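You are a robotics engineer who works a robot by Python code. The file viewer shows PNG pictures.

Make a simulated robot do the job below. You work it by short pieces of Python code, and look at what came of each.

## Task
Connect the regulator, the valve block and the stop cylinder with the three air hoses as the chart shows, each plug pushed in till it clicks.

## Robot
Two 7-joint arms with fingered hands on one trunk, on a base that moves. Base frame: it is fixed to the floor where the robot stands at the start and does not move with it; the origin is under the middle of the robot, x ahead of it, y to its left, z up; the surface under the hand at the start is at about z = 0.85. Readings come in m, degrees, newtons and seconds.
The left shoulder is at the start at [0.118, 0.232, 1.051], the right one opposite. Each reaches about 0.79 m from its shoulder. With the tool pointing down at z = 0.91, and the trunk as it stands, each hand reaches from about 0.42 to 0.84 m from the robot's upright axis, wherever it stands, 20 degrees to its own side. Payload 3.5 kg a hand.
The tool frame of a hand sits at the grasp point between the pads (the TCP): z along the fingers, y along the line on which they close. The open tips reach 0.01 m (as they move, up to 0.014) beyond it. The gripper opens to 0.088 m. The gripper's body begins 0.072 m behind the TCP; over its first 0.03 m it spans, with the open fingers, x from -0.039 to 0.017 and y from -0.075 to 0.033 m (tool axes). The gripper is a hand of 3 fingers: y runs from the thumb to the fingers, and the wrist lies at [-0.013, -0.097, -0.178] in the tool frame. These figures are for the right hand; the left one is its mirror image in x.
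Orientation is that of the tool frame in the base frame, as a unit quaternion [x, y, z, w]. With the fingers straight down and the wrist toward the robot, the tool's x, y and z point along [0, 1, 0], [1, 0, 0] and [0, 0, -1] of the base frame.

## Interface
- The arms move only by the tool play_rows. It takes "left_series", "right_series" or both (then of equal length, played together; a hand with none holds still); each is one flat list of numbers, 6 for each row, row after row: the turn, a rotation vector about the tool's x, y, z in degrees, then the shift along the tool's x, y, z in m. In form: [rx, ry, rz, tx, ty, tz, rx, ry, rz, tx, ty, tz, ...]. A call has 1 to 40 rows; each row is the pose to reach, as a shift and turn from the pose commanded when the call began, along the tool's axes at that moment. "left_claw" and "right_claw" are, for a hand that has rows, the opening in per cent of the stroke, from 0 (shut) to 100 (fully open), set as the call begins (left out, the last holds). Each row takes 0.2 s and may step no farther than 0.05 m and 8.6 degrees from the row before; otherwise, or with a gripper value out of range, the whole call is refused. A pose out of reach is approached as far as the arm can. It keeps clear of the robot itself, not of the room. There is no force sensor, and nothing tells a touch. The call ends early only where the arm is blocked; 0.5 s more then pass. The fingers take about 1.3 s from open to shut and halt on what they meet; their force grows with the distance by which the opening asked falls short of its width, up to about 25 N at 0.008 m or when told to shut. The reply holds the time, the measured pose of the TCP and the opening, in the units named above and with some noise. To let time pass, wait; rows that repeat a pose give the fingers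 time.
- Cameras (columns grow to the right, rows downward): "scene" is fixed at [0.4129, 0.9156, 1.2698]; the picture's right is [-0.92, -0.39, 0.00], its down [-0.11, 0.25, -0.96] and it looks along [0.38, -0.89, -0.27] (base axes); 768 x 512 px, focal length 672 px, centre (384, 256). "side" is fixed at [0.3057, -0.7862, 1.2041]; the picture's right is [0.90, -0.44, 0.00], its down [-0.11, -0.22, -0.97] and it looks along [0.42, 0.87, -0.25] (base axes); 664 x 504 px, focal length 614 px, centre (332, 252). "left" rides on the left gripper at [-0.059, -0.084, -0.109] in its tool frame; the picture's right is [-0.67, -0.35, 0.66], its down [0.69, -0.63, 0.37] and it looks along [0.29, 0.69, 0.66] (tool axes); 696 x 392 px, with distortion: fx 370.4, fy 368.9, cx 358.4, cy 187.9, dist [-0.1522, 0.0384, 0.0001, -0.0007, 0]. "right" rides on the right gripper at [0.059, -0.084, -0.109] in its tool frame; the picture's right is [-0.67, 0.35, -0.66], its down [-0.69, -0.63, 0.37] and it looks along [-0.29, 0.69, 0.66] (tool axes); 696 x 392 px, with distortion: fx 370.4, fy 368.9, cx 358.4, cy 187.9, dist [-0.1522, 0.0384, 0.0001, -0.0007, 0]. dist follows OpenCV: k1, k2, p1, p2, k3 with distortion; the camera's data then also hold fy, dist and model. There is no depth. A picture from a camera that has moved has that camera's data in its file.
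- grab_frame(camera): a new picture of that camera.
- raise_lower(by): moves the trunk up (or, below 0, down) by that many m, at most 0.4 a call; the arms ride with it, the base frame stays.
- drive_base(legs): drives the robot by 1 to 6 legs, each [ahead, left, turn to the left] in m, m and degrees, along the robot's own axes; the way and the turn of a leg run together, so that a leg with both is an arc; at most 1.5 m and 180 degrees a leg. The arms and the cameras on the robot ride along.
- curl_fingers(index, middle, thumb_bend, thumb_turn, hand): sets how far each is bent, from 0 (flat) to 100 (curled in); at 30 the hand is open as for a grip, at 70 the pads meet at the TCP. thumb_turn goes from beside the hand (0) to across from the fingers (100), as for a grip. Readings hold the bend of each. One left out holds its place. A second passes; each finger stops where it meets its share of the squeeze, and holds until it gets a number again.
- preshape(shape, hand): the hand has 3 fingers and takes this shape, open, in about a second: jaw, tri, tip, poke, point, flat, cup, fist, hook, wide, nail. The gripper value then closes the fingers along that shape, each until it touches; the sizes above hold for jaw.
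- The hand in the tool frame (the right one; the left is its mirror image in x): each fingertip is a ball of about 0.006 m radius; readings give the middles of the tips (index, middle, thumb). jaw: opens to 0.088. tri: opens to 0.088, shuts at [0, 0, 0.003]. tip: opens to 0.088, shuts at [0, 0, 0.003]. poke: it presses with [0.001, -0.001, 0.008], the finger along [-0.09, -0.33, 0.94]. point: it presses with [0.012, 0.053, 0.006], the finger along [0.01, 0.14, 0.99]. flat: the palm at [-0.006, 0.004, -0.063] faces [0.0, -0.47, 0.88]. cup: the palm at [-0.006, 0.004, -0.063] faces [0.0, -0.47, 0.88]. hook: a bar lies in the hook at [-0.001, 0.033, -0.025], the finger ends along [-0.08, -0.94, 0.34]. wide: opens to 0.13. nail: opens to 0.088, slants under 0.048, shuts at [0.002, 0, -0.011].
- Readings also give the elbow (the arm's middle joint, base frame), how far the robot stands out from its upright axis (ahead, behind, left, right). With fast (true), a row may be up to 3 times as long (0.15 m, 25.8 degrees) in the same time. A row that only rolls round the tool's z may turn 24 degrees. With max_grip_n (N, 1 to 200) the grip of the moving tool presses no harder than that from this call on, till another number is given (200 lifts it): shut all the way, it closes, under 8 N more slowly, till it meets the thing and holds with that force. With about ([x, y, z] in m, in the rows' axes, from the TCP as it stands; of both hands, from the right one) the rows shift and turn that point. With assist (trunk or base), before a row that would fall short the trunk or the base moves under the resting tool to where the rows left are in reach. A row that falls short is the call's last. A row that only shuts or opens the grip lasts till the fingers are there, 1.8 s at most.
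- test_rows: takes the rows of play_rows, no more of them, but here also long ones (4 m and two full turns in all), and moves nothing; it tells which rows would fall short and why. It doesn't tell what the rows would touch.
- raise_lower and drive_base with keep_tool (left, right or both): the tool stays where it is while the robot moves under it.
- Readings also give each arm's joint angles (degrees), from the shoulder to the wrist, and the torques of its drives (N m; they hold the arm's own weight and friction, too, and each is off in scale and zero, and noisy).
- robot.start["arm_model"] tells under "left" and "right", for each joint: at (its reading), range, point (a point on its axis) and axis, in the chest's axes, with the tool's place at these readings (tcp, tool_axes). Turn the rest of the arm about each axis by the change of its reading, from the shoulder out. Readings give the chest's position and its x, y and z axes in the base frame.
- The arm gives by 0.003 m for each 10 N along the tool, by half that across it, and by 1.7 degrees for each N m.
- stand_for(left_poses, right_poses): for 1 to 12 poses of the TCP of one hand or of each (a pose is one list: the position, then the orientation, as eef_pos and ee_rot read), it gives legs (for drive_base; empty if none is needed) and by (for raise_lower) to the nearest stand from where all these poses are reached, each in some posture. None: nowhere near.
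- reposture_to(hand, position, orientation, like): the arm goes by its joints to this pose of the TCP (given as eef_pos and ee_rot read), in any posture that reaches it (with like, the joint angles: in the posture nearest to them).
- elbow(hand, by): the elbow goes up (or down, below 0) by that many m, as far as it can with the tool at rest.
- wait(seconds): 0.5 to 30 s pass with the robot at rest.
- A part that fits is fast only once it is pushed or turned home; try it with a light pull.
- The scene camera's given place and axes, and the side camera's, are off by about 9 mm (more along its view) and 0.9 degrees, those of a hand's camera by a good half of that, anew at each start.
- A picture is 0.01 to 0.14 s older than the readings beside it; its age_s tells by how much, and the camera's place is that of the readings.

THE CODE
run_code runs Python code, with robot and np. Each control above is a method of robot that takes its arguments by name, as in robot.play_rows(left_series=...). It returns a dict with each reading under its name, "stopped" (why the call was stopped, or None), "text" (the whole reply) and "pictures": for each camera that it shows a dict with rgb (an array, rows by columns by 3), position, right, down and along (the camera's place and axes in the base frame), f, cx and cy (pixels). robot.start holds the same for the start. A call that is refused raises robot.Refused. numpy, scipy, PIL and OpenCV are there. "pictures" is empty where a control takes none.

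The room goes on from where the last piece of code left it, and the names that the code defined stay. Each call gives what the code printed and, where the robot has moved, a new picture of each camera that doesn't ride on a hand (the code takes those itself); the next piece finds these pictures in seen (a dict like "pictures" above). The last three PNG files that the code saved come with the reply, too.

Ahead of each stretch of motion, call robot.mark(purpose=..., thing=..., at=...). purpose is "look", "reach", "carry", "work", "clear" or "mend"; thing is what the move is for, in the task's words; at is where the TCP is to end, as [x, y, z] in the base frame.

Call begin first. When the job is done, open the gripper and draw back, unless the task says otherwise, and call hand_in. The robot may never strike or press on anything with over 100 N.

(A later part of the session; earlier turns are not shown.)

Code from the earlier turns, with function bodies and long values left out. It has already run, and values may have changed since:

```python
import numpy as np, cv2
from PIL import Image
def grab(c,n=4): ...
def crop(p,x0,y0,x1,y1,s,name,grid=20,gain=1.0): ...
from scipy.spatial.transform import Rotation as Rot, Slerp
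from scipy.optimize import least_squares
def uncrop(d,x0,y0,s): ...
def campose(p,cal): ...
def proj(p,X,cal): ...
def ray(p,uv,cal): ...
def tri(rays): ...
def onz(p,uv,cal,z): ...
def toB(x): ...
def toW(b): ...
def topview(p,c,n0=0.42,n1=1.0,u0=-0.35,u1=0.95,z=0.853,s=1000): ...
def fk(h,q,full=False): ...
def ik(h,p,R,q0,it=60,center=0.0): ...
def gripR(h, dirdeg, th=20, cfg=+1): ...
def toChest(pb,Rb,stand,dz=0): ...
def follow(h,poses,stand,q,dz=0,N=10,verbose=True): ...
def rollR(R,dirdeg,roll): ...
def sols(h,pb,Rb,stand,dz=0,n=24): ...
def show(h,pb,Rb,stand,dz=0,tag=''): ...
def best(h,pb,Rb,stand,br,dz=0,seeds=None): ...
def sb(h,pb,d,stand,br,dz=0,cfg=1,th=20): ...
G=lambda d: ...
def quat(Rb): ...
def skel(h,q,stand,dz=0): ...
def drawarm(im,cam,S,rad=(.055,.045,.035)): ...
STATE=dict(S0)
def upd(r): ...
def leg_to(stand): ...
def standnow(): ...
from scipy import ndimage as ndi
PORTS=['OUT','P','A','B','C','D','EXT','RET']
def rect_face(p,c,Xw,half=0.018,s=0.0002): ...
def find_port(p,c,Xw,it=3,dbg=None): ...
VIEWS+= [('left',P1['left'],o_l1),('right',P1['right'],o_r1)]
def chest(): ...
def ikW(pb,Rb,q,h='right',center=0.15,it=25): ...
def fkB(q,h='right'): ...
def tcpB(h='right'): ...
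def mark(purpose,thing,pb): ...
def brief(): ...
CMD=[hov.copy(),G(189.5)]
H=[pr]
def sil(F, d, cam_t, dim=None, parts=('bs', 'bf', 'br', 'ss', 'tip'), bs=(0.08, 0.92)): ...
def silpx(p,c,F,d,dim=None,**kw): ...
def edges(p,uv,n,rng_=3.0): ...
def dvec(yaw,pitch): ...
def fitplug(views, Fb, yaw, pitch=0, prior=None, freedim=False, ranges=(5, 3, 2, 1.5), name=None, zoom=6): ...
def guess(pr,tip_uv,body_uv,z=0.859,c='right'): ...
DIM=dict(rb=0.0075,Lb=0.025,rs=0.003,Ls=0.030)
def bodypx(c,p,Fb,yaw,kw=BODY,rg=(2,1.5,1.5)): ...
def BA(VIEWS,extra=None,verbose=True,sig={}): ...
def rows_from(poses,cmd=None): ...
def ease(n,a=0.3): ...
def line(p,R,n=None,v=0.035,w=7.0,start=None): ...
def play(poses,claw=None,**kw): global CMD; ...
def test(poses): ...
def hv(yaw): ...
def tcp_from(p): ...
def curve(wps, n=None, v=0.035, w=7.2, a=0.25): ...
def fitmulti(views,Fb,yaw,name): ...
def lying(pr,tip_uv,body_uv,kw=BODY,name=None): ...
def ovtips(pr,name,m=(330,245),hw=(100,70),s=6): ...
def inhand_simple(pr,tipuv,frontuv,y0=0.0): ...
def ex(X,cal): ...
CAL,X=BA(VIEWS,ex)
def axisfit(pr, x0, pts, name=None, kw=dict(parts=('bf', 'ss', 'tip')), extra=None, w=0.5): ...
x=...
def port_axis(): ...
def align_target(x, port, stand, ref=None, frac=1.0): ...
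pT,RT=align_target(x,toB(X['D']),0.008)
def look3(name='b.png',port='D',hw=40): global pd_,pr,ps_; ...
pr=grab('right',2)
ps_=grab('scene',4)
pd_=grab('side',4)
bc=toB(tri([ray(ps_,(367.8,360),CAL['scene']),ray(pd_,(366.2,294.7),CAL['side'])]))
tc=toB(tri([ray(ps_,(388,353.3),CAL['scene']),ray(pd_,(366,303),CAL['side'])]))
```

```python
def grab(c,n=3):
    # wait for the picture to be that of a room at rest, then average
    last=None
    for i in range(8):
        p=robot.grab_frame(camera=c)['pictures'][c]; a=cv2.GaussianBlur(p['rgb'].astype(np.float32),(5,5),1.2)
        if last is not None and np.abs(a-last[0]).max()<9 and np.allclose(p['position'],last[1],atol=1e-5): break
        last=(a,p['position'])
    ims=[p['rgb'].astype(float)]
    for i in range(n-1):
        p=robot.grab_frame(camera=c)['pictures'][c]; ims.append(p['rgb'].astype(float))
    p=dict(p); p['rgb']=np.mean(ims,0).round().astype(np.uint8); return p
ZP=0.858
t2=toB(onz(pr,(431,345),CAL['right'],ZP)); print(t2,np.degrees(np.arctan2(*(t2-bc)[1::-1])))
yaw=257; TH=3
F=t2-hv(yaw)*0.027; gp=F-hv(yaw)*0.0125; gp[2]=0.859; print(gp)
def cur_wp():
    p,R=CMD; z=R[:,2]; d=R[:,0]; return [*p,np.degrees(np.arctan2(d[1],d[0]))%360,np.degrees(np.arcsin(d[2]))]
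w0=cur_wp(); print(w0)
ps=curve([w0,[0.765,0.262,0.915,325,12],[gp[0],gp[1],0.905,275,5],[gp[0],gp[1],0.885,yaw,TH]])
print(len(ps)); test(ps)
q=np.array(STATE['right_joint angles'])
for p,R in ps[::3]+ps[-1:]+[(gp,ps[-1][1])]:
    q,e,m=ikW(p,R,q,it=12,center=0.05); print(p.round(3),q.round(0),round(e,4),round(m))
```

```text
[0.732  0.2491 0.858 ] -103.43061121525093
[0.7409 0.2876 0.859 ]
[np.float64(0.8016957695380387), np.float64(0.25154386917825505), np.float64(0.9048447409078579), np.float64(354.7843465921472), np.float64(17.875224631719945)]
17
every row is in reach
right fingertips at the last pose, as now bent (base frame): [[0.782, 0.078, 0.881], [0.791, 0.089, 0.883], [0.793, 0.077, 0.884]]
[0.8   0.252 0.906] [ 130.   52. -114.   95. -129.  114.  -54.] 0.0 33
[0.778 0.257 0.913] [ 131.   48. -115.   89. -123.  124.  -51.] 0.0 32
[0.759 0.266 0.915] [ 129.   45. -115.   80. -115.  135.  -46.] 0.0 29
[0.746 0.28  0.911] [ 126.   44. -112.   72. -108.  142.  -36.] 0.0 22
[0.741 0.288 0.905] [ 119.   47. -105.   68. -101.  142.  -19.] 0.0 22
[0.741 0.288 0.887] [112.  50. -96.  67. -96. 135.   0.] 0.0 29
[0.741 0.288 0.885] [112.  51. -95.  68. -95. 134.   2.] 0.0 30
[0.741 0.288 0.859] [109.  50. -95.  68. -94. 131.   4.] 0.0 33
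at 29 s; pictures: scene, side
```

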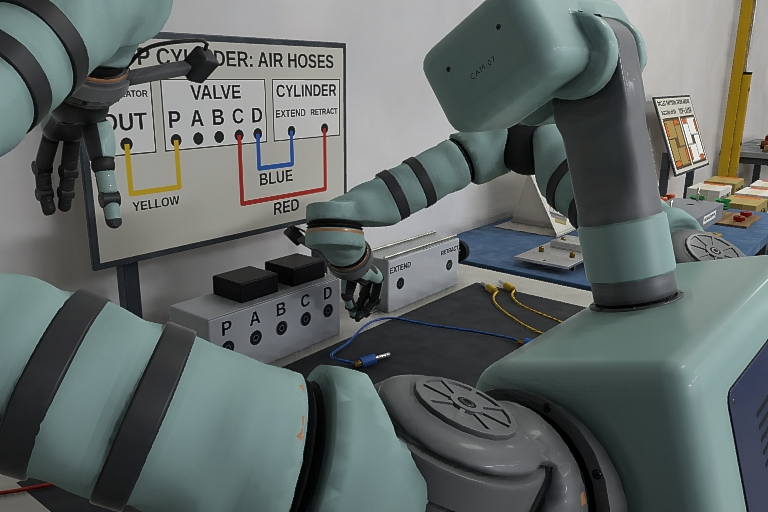

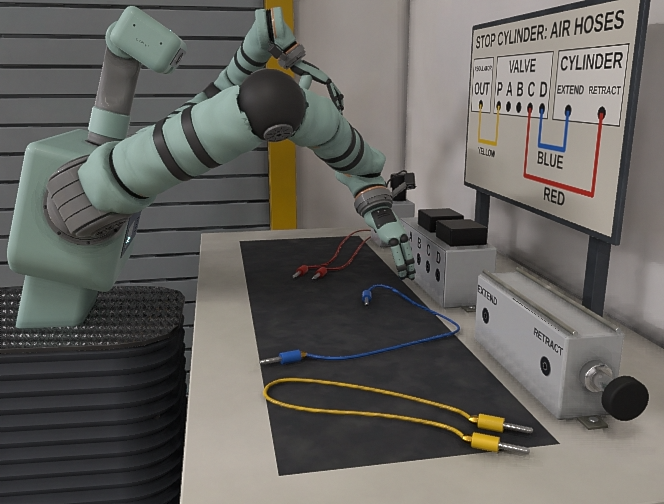

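```python
mark('mend','blue hose plug',gp)
ps=curve([w0,[0.765,0.262,0.915,325,12],[gp[0],gp[1],0.903,272,5],[gp[0],gp[1],0.882,yaw,TH],[*gp,yaw,TH]],n=20,a=.3)
play(ps,claw=38)
pr=grab('right',3); H.append(pr); print(tcp_from(pr)[0]); ovtips(pr,'a.png')
```

```text
t 33.1 stopped None tcp [0.7422 0.2865 0.8598] open 0.0311 q [107.1, 50.4, -91.0, 68.6, -97.9, 132.9, 4.4] elbow [0.595 0.137 1.086] chest z 1.0365
   tips [[0.0062, 0.0224, 0.004], [-0.01, 0.0222, 0.0035], [-0.0005, -0.0238, 0.003]] torq [9.7, 3.77, 7.2, -0.87, 0.15, 0.27, 0.1] bend [55.0, 55.0, 55.0, 100.0]
   off cmd mm [ 1.3 -1.1  0.8] deg [-0.17  0.07  0.09]
[0.7418 0.2873 0.8608]
tips bench [[0.7185 0.2861 0.8571]
 [0.7223 0.3019 0.8568]
 [0.765  0.2823 0.8578]]
at 33 s; pictures: scene, side, a.png
```

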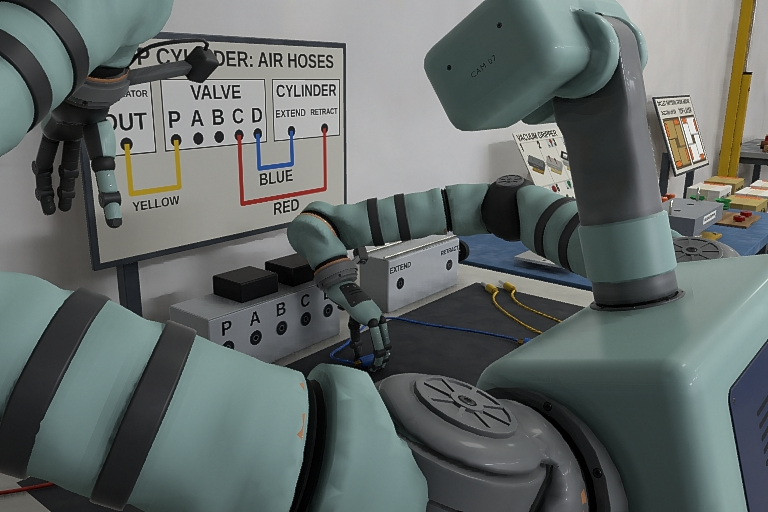

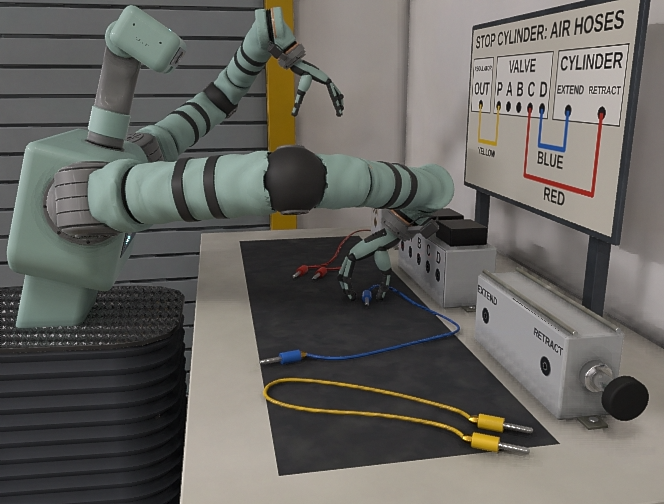

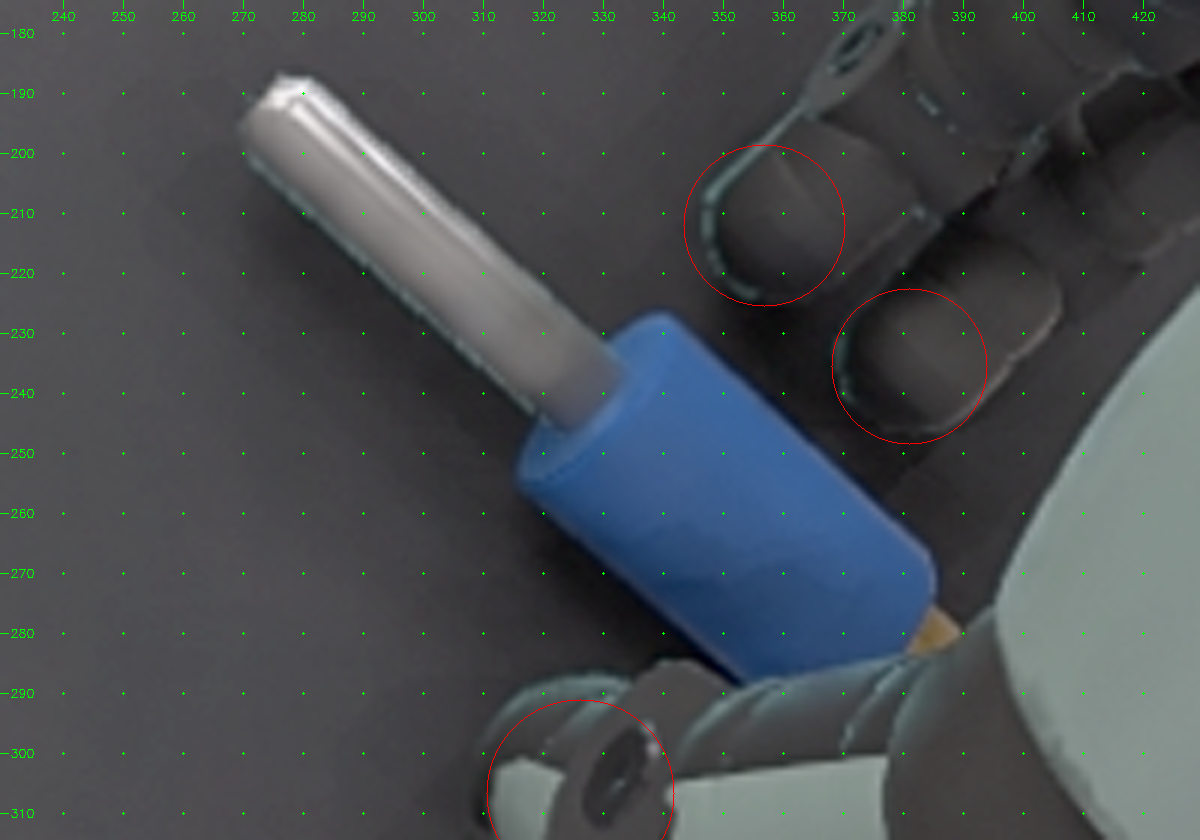

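```python
pd_=grab('side',8); a1=crop(pd_,330,262,400,314,14,'b.png',grid=10,gain=1.7)
x=fitplug([('right',pr,dict(parts=('bf','bs'),bs=(.05,.6)))],F,yaw,prior=lambda x:[(x[2]-ZP)/1e-5,x[4]/1e-4],name='a.png'); p_,R_=tcp_from(pr)
print(x[:3],np.degrees(x[3]),'front in tool',R_.T@(x[:3]-p_)*1e3)
```

```text
[0.7398 0.2758 0.858 ] 256.18347852125936 front in tool [11.4869 -0.6141  3.4375]
at 33 s; pictures: b.png, a.png
```

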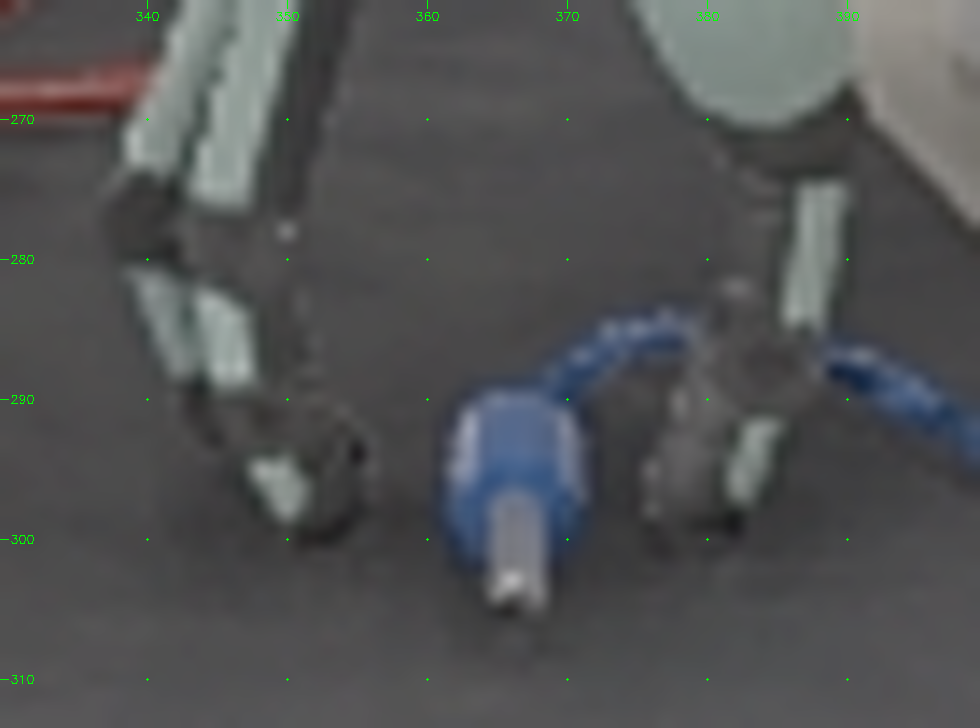

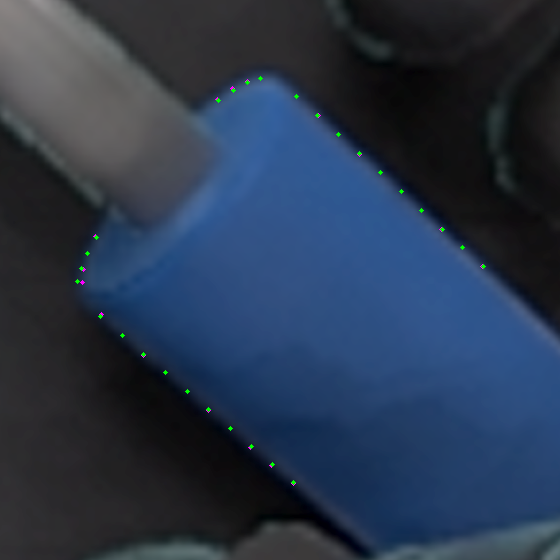

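```python
play([(CMD[0],CMD[1])],claw=0,max_grip_n=8)
pr=grab('right',3); H.append(pr); print(tcp_from(pr)[0]); ovtips(pr,'a.png')
pd_=grab('side',8); a1=crop(pd_,330,262,400,314,14,'b.png',grid=10,gain=1.7)
```

```text
t 34.2 stopped None tcp [0.7418 0.2864 0.8601] open 0.0096 q [107.1, 50.5, -91.0, 68.8, -97.9, 132.8, 4.4] elbow [0.596 0.134 1.085] chest z 1.0365
   tips [[0.0052, 0.01, 0.0034], [-0.0094, 0.0101, 0.0041], [0.0003, -0.0151, 0.0025]] torq [9.68, 3.52, 6.91, -1.13, 0.03, 0.16, 0.07] bend [65.0, 66.0, 64.0, 100.0]
   off cmd mm [ 0.9 -1.2  1.1] deg [-0.17  0.07  0.09]
[0.7413 0.2873 0.861 ]
tips bench [[0.7303 0.2843 0.8579]
 [0.7335 0.2985 0.8564]
 [0.7559 0.2834 0.8585]]
at 34 s; pictures: scene, side, a.png, b.png
```

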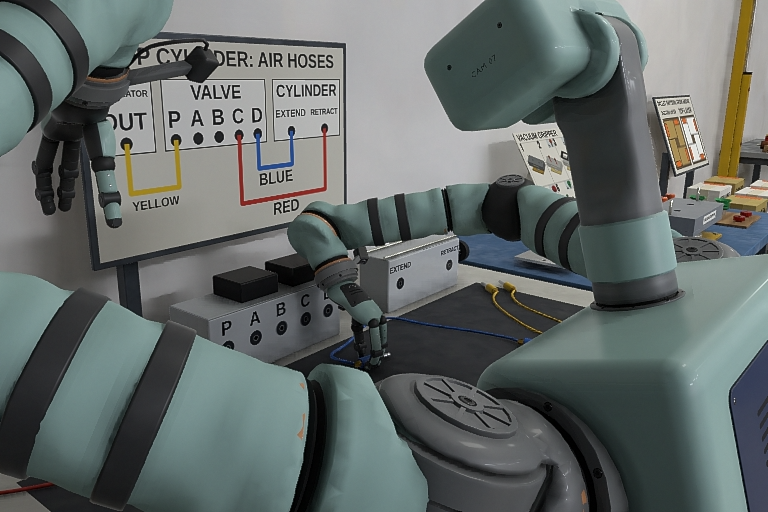

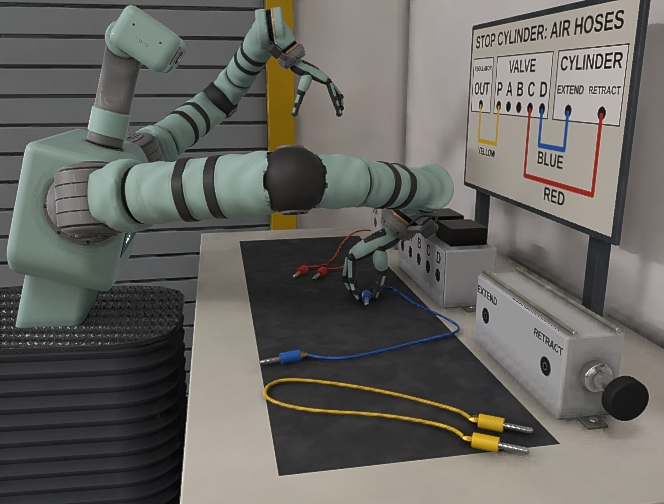

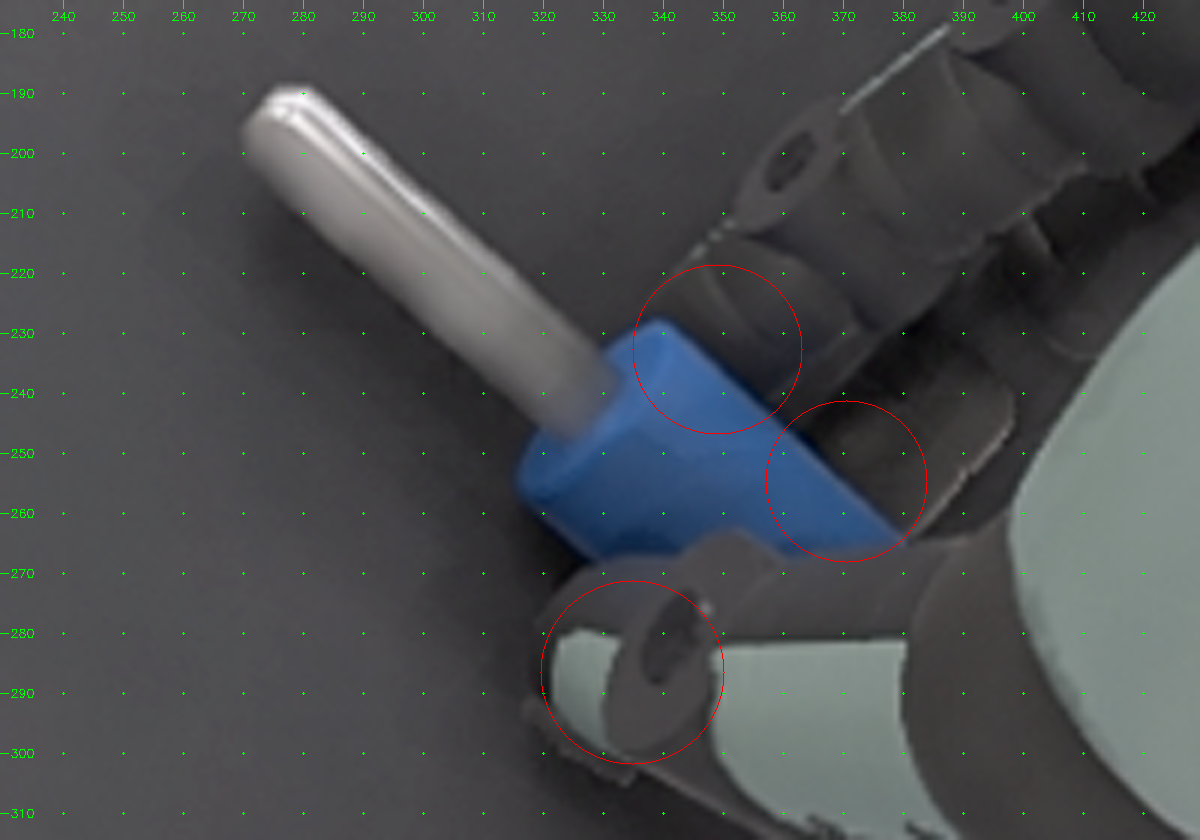

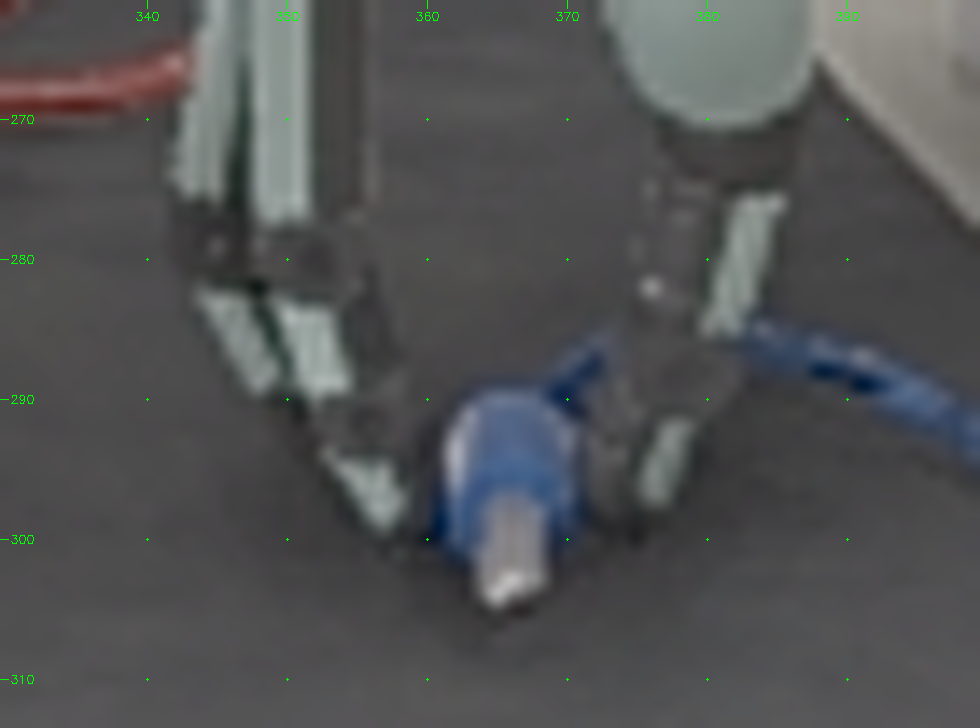

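```python
mark('carry','blue hose plug to valve port D',[0.84,0.2517,0.903])
g=CMD[0]
ps=curve([[*g,yaw,TH],[g[0],g[1],0.882,yaw+3,TH],[0.738,0.272,0.912,300,TH],[0.75,0.256,0.908,345,TH],[0.768,0.2517,0.903,360,TH]],n=22,a=.3)
play(ps)
def look3(name='b.png',port='D',hw=40,off=0.025):
    global pr,ps_,pd_
    pr=grab('right',3); ps_=grab('scene',6); pd_=grab('side',6); H.append(pr)
    T=[]; ctr=toW(toB(X[port])-[off,0,0])
    for c,p in(('scene',ps_),('side',pd_)):
        m=proj(p,ctr,CAL[c]).astype(int); T.append(crop(p,max(0,m[0]-hw),m[1]-hw*3//4,max(0,m[0]-hw)+2*hw,m[1]+hw*3//4,400//hw,None,grid=10,gain=1.5))
    Image.fromarray(np.hstack(T)).save(name)
    crop(pr,190,140,410,310,6,'a.png',grid=10,gain=1.4); print('tcp by camera',tcp_from(pr)[0],'port px',proj(pr,X[port],CAL['right']))
look3(off=0.06); crop(pr,0,0,696,392,2,'c.png',grid=40,gain=1.3)
```

```text
t 38.9 stopped None tcp [0.7673 0.2525 0.9032] open 0.0067 q [131.3, 53.7, -114.4, 96.5, -123.6, 117.9, -70.1] elbow [0.567 0.145 1.188] chest z 1.0367
   tips [[0.0064, 0.0096, 0.0044], [-0.01, 0.011, 0.003], [0.0013, -0.0121, 0.003]] torq [9.32, 2.5, 6.93, -1.86, -0.28, -0.01, 0.09] bend [65.0, 66.0, 67.0, 100.0]
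   off cmd mm [-0.7  0.8  0.2] deg [-0.1   0.33 -0.02]
tcp by camera [0.7673 0.2517 0.9039] port px [181.736  108.5464]
at 39 s; pictures: scene, side, b.png, a.png, c.png
```

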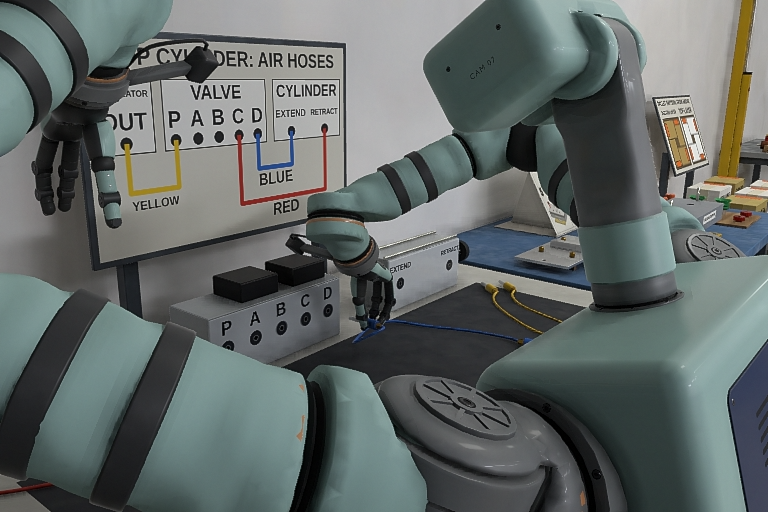

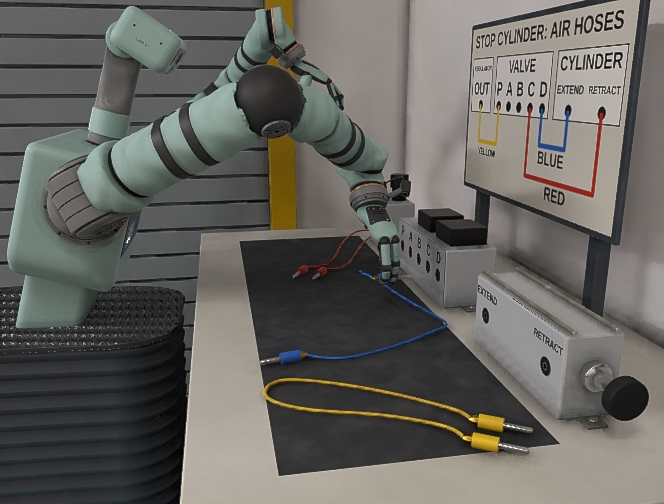

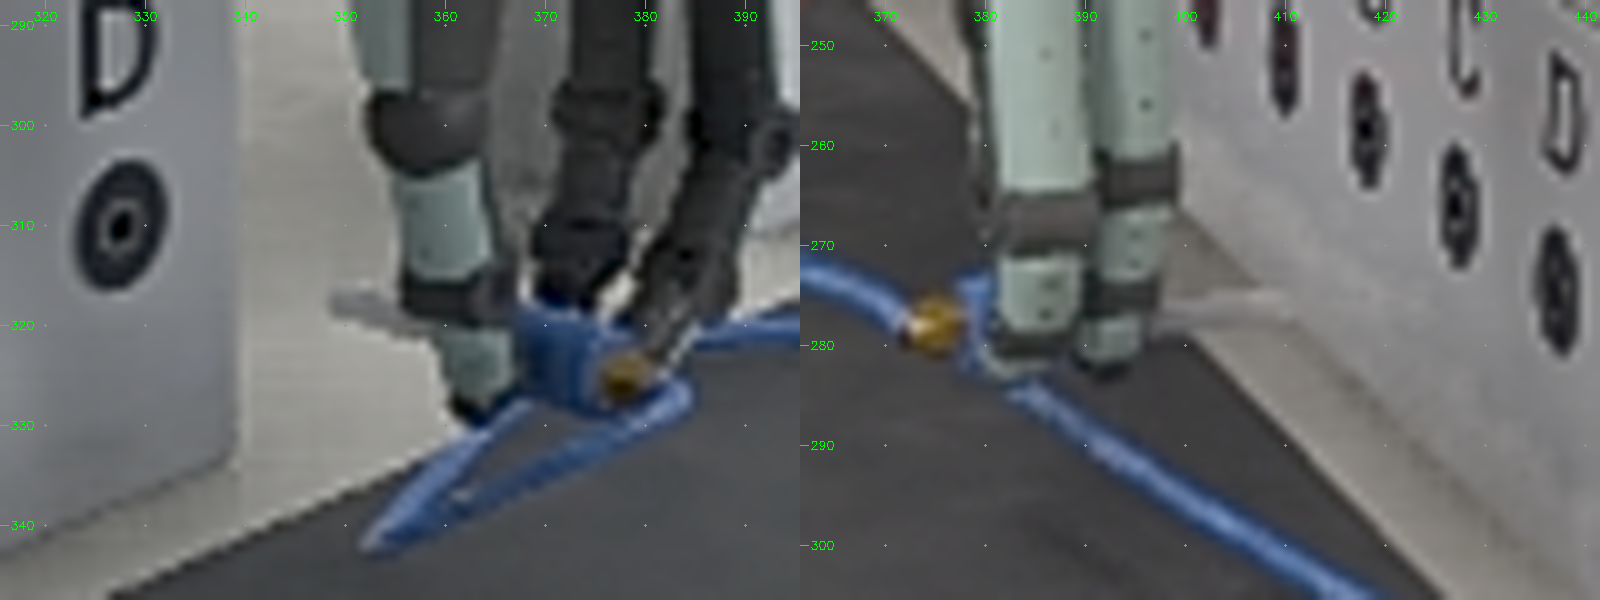

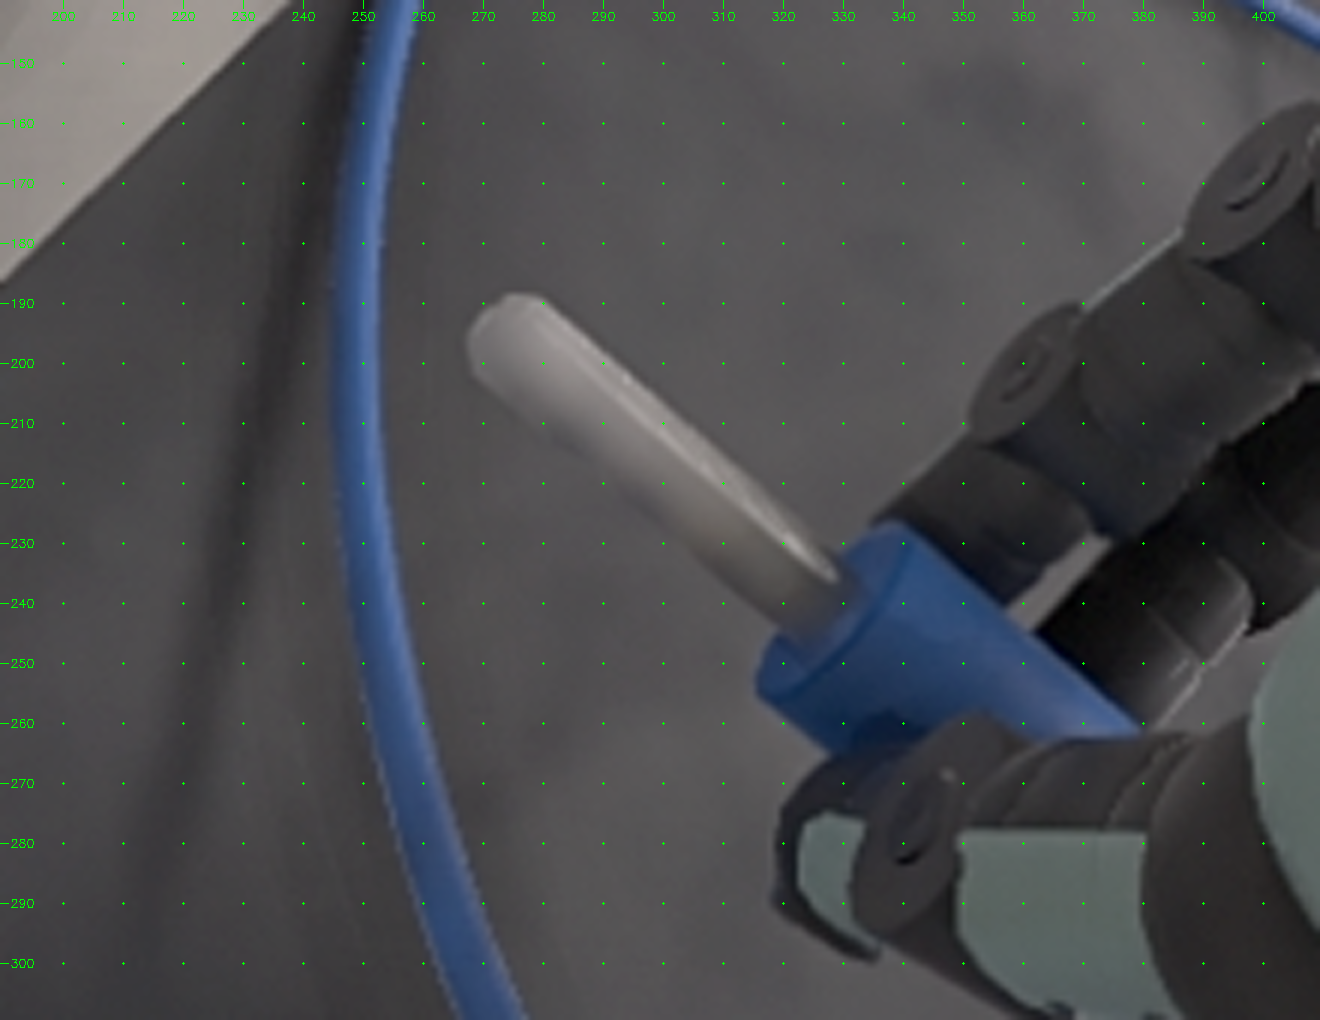

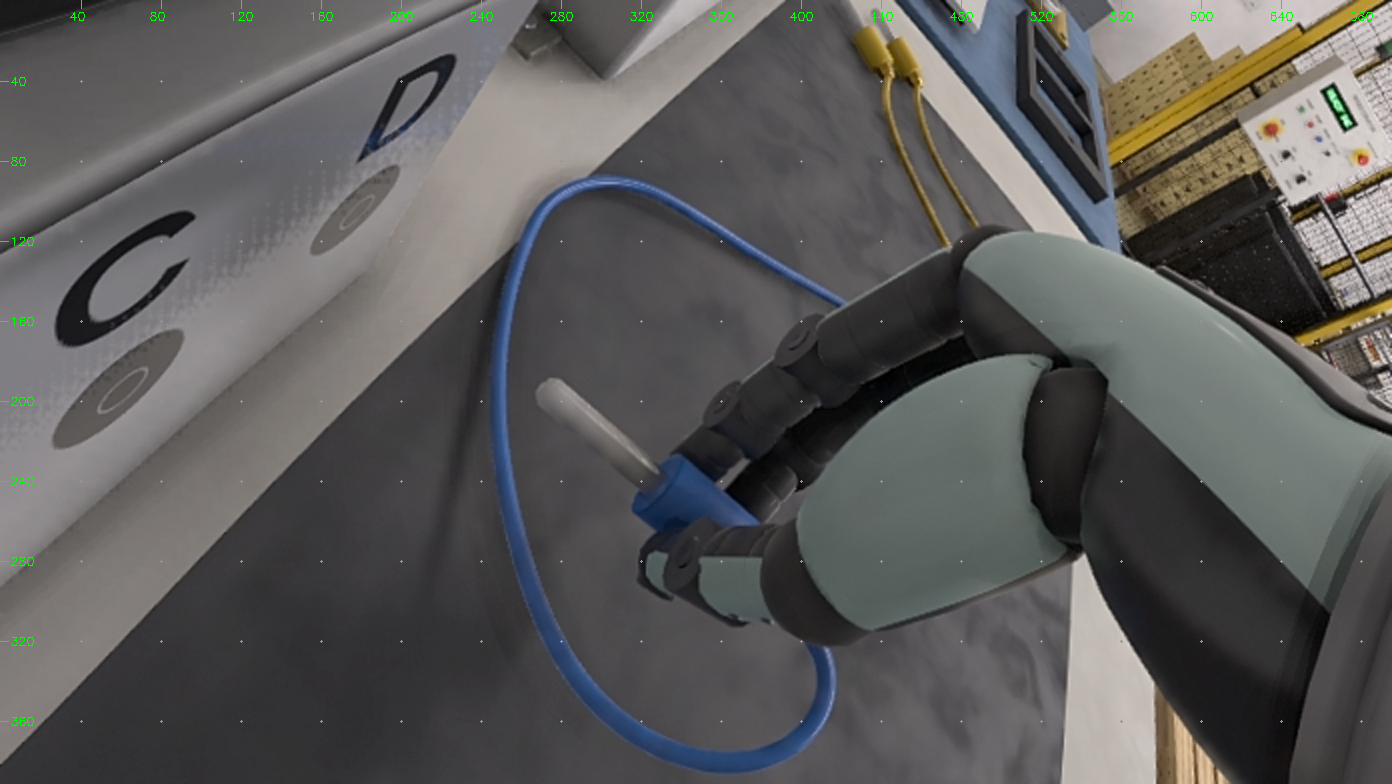

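```python
def fit_disc(p,c,Xw,name=None,R0=0.0107):
    # fits the outer edge of a port's dark disc; gives the pixel of its middle
    b=toB(Xw); ang=np.linspace(0,2*np.pi,48,endpoint=False); circ=np.stack([0*ang,np.cos(ang),np.sin(ang)],1)
    im=p['rgb'].astype(np.float32).mean(2); uv0=proj(p,toW(b+R0*circ),CAL[c]); ctr=proj(p,Xw,CAL[c])
    tg=np.roll(uv0,-1,0)-np.roll(uv0,1,0); n=np.stack([-tg[:,1],tg[:,0]],1); n/=np.linalg.norm(n,axis=1,keepdims=True); n*=np.sign(((uv0-ctr)*n).sum(1))[:,None]
    sm=lambda Q:ndi.map_coordinates(im,[Q[...,1],Q[...,0]],order=1,mode='nearest')
    g=np.arange(-12,12.1,.5); best=max((np.minimum(sm(uv0+[a,b_]+n*1.2)-sm(uv0+[a,b_]-n*1.2),15).mean(),a,b_) for a in g for b_ in g); sh=np.array(best[1:])
    for it in range(3):
        e,w=edges(p,uv0+sh,n,1.5); w=np.clip(w/5,0,1)
        s=least_squares(lambda v:(((uv0+v[:2]-e)*n).sum(1)+v[2])*w,np.r_[sh,0],loss='soft_l1',f_scale=.3); sh=s.x[:2]
    if name is not None:
        m=ctr+sh; z=6; a=cv2.warpAffine(p['rgb'],np.array([[z,0,240-z*m[0]],[0,z,240-z*m[1]]]),(480,480),flags=cv2.INTER_CUBIC)
        for k in list(uv0+sh)+[m]: cv2.circle(a,tuple(np.round((k-m)*z+240).astype(int).tolist()),1,(0,255,0),-1)
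        name.append(a)
    return ctr+sh,sh
T=[]; o={}
for k in 'CD':
    o[k],sh=fit_disc(pr,'right',X[k],T); print(k,o[k],sh)
VIEWS.append(('right',pr,o))
pprev=H[-4]; o2={}
for k in 'CD':
    o2[k],sh=fit_disc(pprev,'right',X[k],T); print(k,o2[k],sh)
print(tcp_from(pprev)[0])
Image.fromarray(np.hstack(T)).save('b.png')
CAL,X=BA(VIEWS,ex)
for k in PORTS: print(k,toB(X[k]))
```

```text
C [ 60.162  193.6333] [-6.5456 -2.7262]
D [177.5204 104.7744] [-4.2157 -3.772 ]
C [157.5079 307.9509] [-4.0744  1.6738]
D [232.7268 198.8752] [-3.3886  0.5942]
[0.8014 0.2523 0.9051]
scene [ 0.3455 -0.0446 -0.6714] [0.0039 0.0026 0.0062]
side [-0.8188 -0.0385 -0.0541] [ 0.0015 -0.0003 -0.0019]
left [-0.1145  0.0319  0.255 ] [-0.0015  0.0038 -0.0036]
right [ 0.006  -0.2446 -0.3591] [-0.0005  0.0006 -0.0009]
0 scene rms 0.34 {} 
1 side rms 0.34 {} 
2 left rms 0.34 {} (array([ 0.02, -0.02, -0.03]), array([-0.1, -0. , -0. ]))
3 right rms 0.35 {} (array([-0.03, -0.04,  0.  ]), array([-0. ,  0.2, -0.2]))
4 left rms 0.07 {} (array([-0.02,  0.02,  0.04]), array([ 0.1,  0.1, -0. ]))
5 right rms 0.11 {} (array([ 0.03, -0.08, -0.07]), array([-0.2, -0. ,  0.1]))
6 right rms 0.18 {} (array([0.02, 0.11, 0.04]), array([ 0.2, -0.2, -0. ]))
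7 right rms 0.16 {} (array([ 0.07, -0.06,  0.01]), array([-0.4, -0.5, -0.5]))
8 right rms 0.19 {} (array([-0.02,  0.01, -0.01]), array([ 0.2,  0.2, -0.1]))
9 right rms 0.22 {} (array([-0.08,  0.06,  0.01]), array([0.3, 0.3, 0.8]))
OUT [0.8529 0.6664 0.9005]
P [0.8537 0.452  0.9005]
A [0.8539 0.4019 0.9005]
B [0.854  0.352  0.9005]
C [0.8542 0.302  0.9005]
D [0.8544 0.2518 0.9005]
EXT [0.8551 0.0618 0.9005]
RET [ 0.8556 -0.0979  0.9005]
at 39 s; pictures: b.png
```

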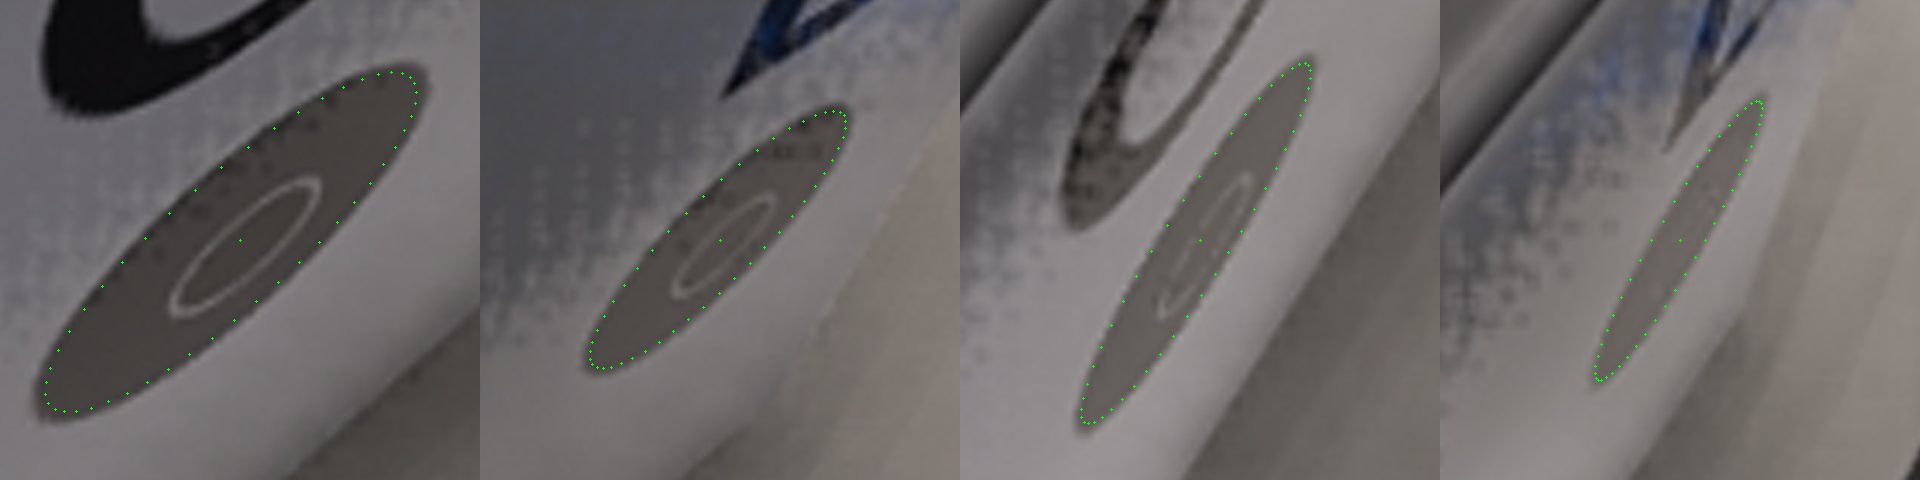

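```python
for v in VIEWS:
    if v[0]=='right' and set(v[2])=={'C','D'}:
        for k in 'CD': v[2][k]=fit_disc(v[1],'right',X[k],R0=.011)[0]
VIEWS.append(('right',pprev,{k:fit_disc(pprev,'right',X[k],R0=.011)[0] for k in 'CD'}))
CAL,X=BA(VIEWS,ex)
for k in PORTS: print(k,toB(X[k]))
def tie(p,ports,T=None):
    o={k:fit_disc(p,'right',X[k],T,R0=.011)[0] for k in ports}
    f=lambda v:np.r_[((proj(p,np.array([X[k] for k in o]),CAL['right']+v)-np.array(list(o.values())))/.3).ravel(),v[:3]/np.radians(.12),v[3:]/.0007]
    v=least_squares(f,np.zeros(6),x_scale=1e-3).x; R,t=campose(p,v); q=dict(p); q.update(position=t,right=R[:,0],down=R[:,1],along=R[:,2])
    print('tie deg',np.degrees(v[:3]).round(2),'mm (bench)',(toB(t-p['position'])*1e3).round(1),'res',f(v)[:-6].round(1)); return q
prt=tie(pr,'CD')
tipc=tri([ray(prt,(275.5,196.5),CAL['right']),ray(ps_,(350.2,317.3),CAL['scene']),ray(pd_,(409,275.8),CAL['side'])]); print('tip ball',toB(tipc))
x=axisfit(prt,np.r_[toB(tipc)-[.027,0,.001],0,3],[('scene',ps_,0.027,(350.2,317.3)),('scene',ps_,-0.0255,(375.5,324.3)),('side',pd_,-0.036,(372.3,278.8)),('side',pd_,0.016,(403,276.5))],name='a.png')
def ovplug(x,name='b.png',hw=30):
    T=[]; F=toW(x[:3]); d=dvec(x[3],x[4])
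    for c,p in(('scene',ps_),('side',pd_)):
        m=proj(p,F,CAL[c]); z=400/hw; a=cv2.warpAffine(p['rgb'],np.array([[z,0,400-z*m[0]],[0,z,240-z*m[1]]]),(800,480),flags=cv2.INTER_CUBIC); a=np.clip(255*(a/255.)**(1/1.5),0,255).astype(np.uint8).copy()
        for k in list(silpx(p,c,F,d)[0])+[proj(p,F-d*.036,CAL[c])]: cv2.circle(a,tuple(np.round((k-m)*z+[400,240]).astype(int).tolist()),2,(0,255,0),-1)
        T.append(a)
    Image.fromarray(np.hstack(T)).save(name)
ovplug(x)
p_,R_=tcp_from(prt); print('front in tool',R_.T@(x[:3]-p_)*1e3,'axis in tool',R_.T@toB(dvec(x[3],x[4])))
```

```text
scene [ 0.346  -0.0688 -0.6754] [0.0042 0.0025 0.0059]
side [-0.8233 -0.0575 -0.0543] [ 0.0019 -0.0005 -0.0021]
left [-0.112   0.0308  0.238 ] [-0.0017  0.004  -0.0036]
right [ 0.016  -0.25   -0.3692] [-0.0003  0.0005 -0.001 ]
0 scene rms 0.34 {} 
1 side rms 0.34 {} 
2 left rms 0.34 {} (array([ 0.02, -0.02, -0.03]), array([-0.1, -0.1, -0. ]))
3 right rms 0.35 {} (array([-0.03, -0.04,  0.  ]), array([-0. ,  0.2, -0.2]))
4 left rms 0.07 {} (array([-0.03,  0.02,  0.04]), array([ 0.1,  0.1, -0. ]))
5 right rms 0.11 {} (array([ 0.04, -0.09, -0.07]), array([-0.3, -0. ,  0.1]))
6 right rms 0.18 {} (array([0.02, 0.11, 0.04]), array([ 0.2, -0.2, -0. ]))
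7 right rms 0.13 {} (array([ 0.03, -0.06,  0.01]), array([-0.4, -0.2, -0.8]))
8 right rms 0.2 {} (array([-0.02,  0.01, -0.01]), array([ 0.2,  0.2, -0.1]))
9 right rms 0.19 {} (array([-0.07,  0.03, -0.  ]), array([0.1, 0.4, 0.7]))
10 right rms 0.05 {} (array([0.03, 0.03, 0.02]), array([ 0.2, -0.4,  0.2]))
OUT [0.8528 0.6666 0.9006]
P [0.8537 0.4523 0.9006]
A [0.8539 0.4021 0.9006]
B [0.8541 0.3522 0.9006]
C [0.8543 0.3022 0.9006]
D [0.8546 0.252  0.9006]
EXT [0.8553 0.062  0.9006]
RET [ 0.8559 -0.0978  0.9006]
tie deg [-0.08  0.03  0.01] mm (bench) [-0.5 -0.3 -0.6] res [-0.  -0.4  0.1  0.6]
tip ball [0.8057 0.2531 0.9007]
front [0.7785 0.2527 0.9011] yaw,pitch [ 0.2 -1.3] tip [0.8085 0.2528 0.9004] pt res [array([ 0.2, -0.1]), array([1.2, 0.1]), array([-0.5, -1.4]), array([-0.6, -0.2])]
front in tool [11.8039 -1.1108  2.8175] axis in tool [ 0.9974 -0.0041  0.0716]
at 39 s; pictures: a.png, b.png
```

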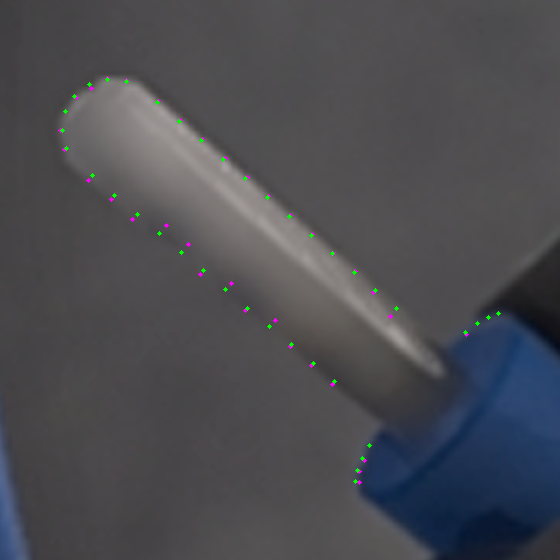

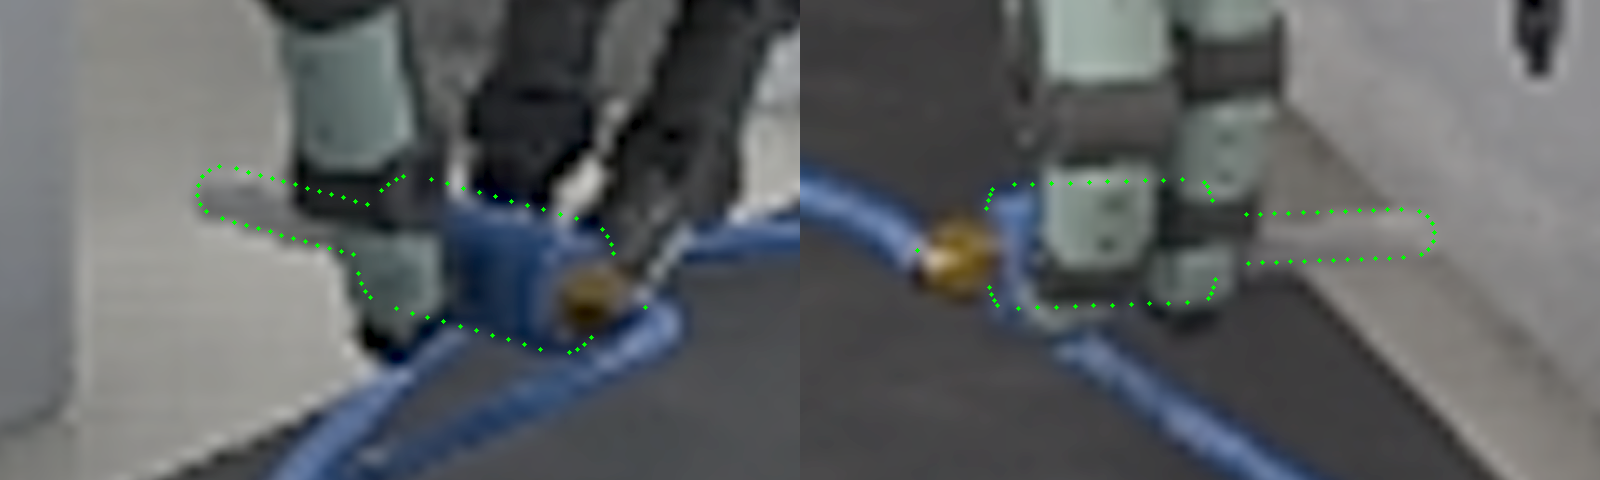

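```python
a=port_axis(); tip=x[:3]+toB(dvec(x[3],x[4]))*DIM['Ls']; tip[2]=0.9006
dl=toB(X['D'])-a*0.004-tip; print(dl)
play(line(CMD[0]+dl,CMD[1],n=6))
look3(off=0.02,hw=25)
```

```text
[ 0.042  -0.0008 -0.    ]
t 40.3 stopped None tcp [0.8091 0.2514 0.9034] open 0.0067 q [129.4, 48.8, -115.3, 84.1, -122.6, 116.3, -76.6] elbow [0.581 0.167 1.18 ] chest z 1.0367
   tips [[0.0064, 0.0096, 0.0044], [-0.01, 0.011, 0.003], [0.0013, -0.0121, 0.003]] torq [9.65, 2.92, 6.22, -2.05, -0.37, 0.0, 0.09] bend [65.0, 66.0, 67.0, 100.0]
   off cmd mm [-0.9  0.5  0.4] deg [-0.09  0.33 -0.15]
tcp by camera [0.808  0.2515 0.9047] port px [260.2996 183.2033]
at 40 s; pictures: scene, side, b.png, a.png
```

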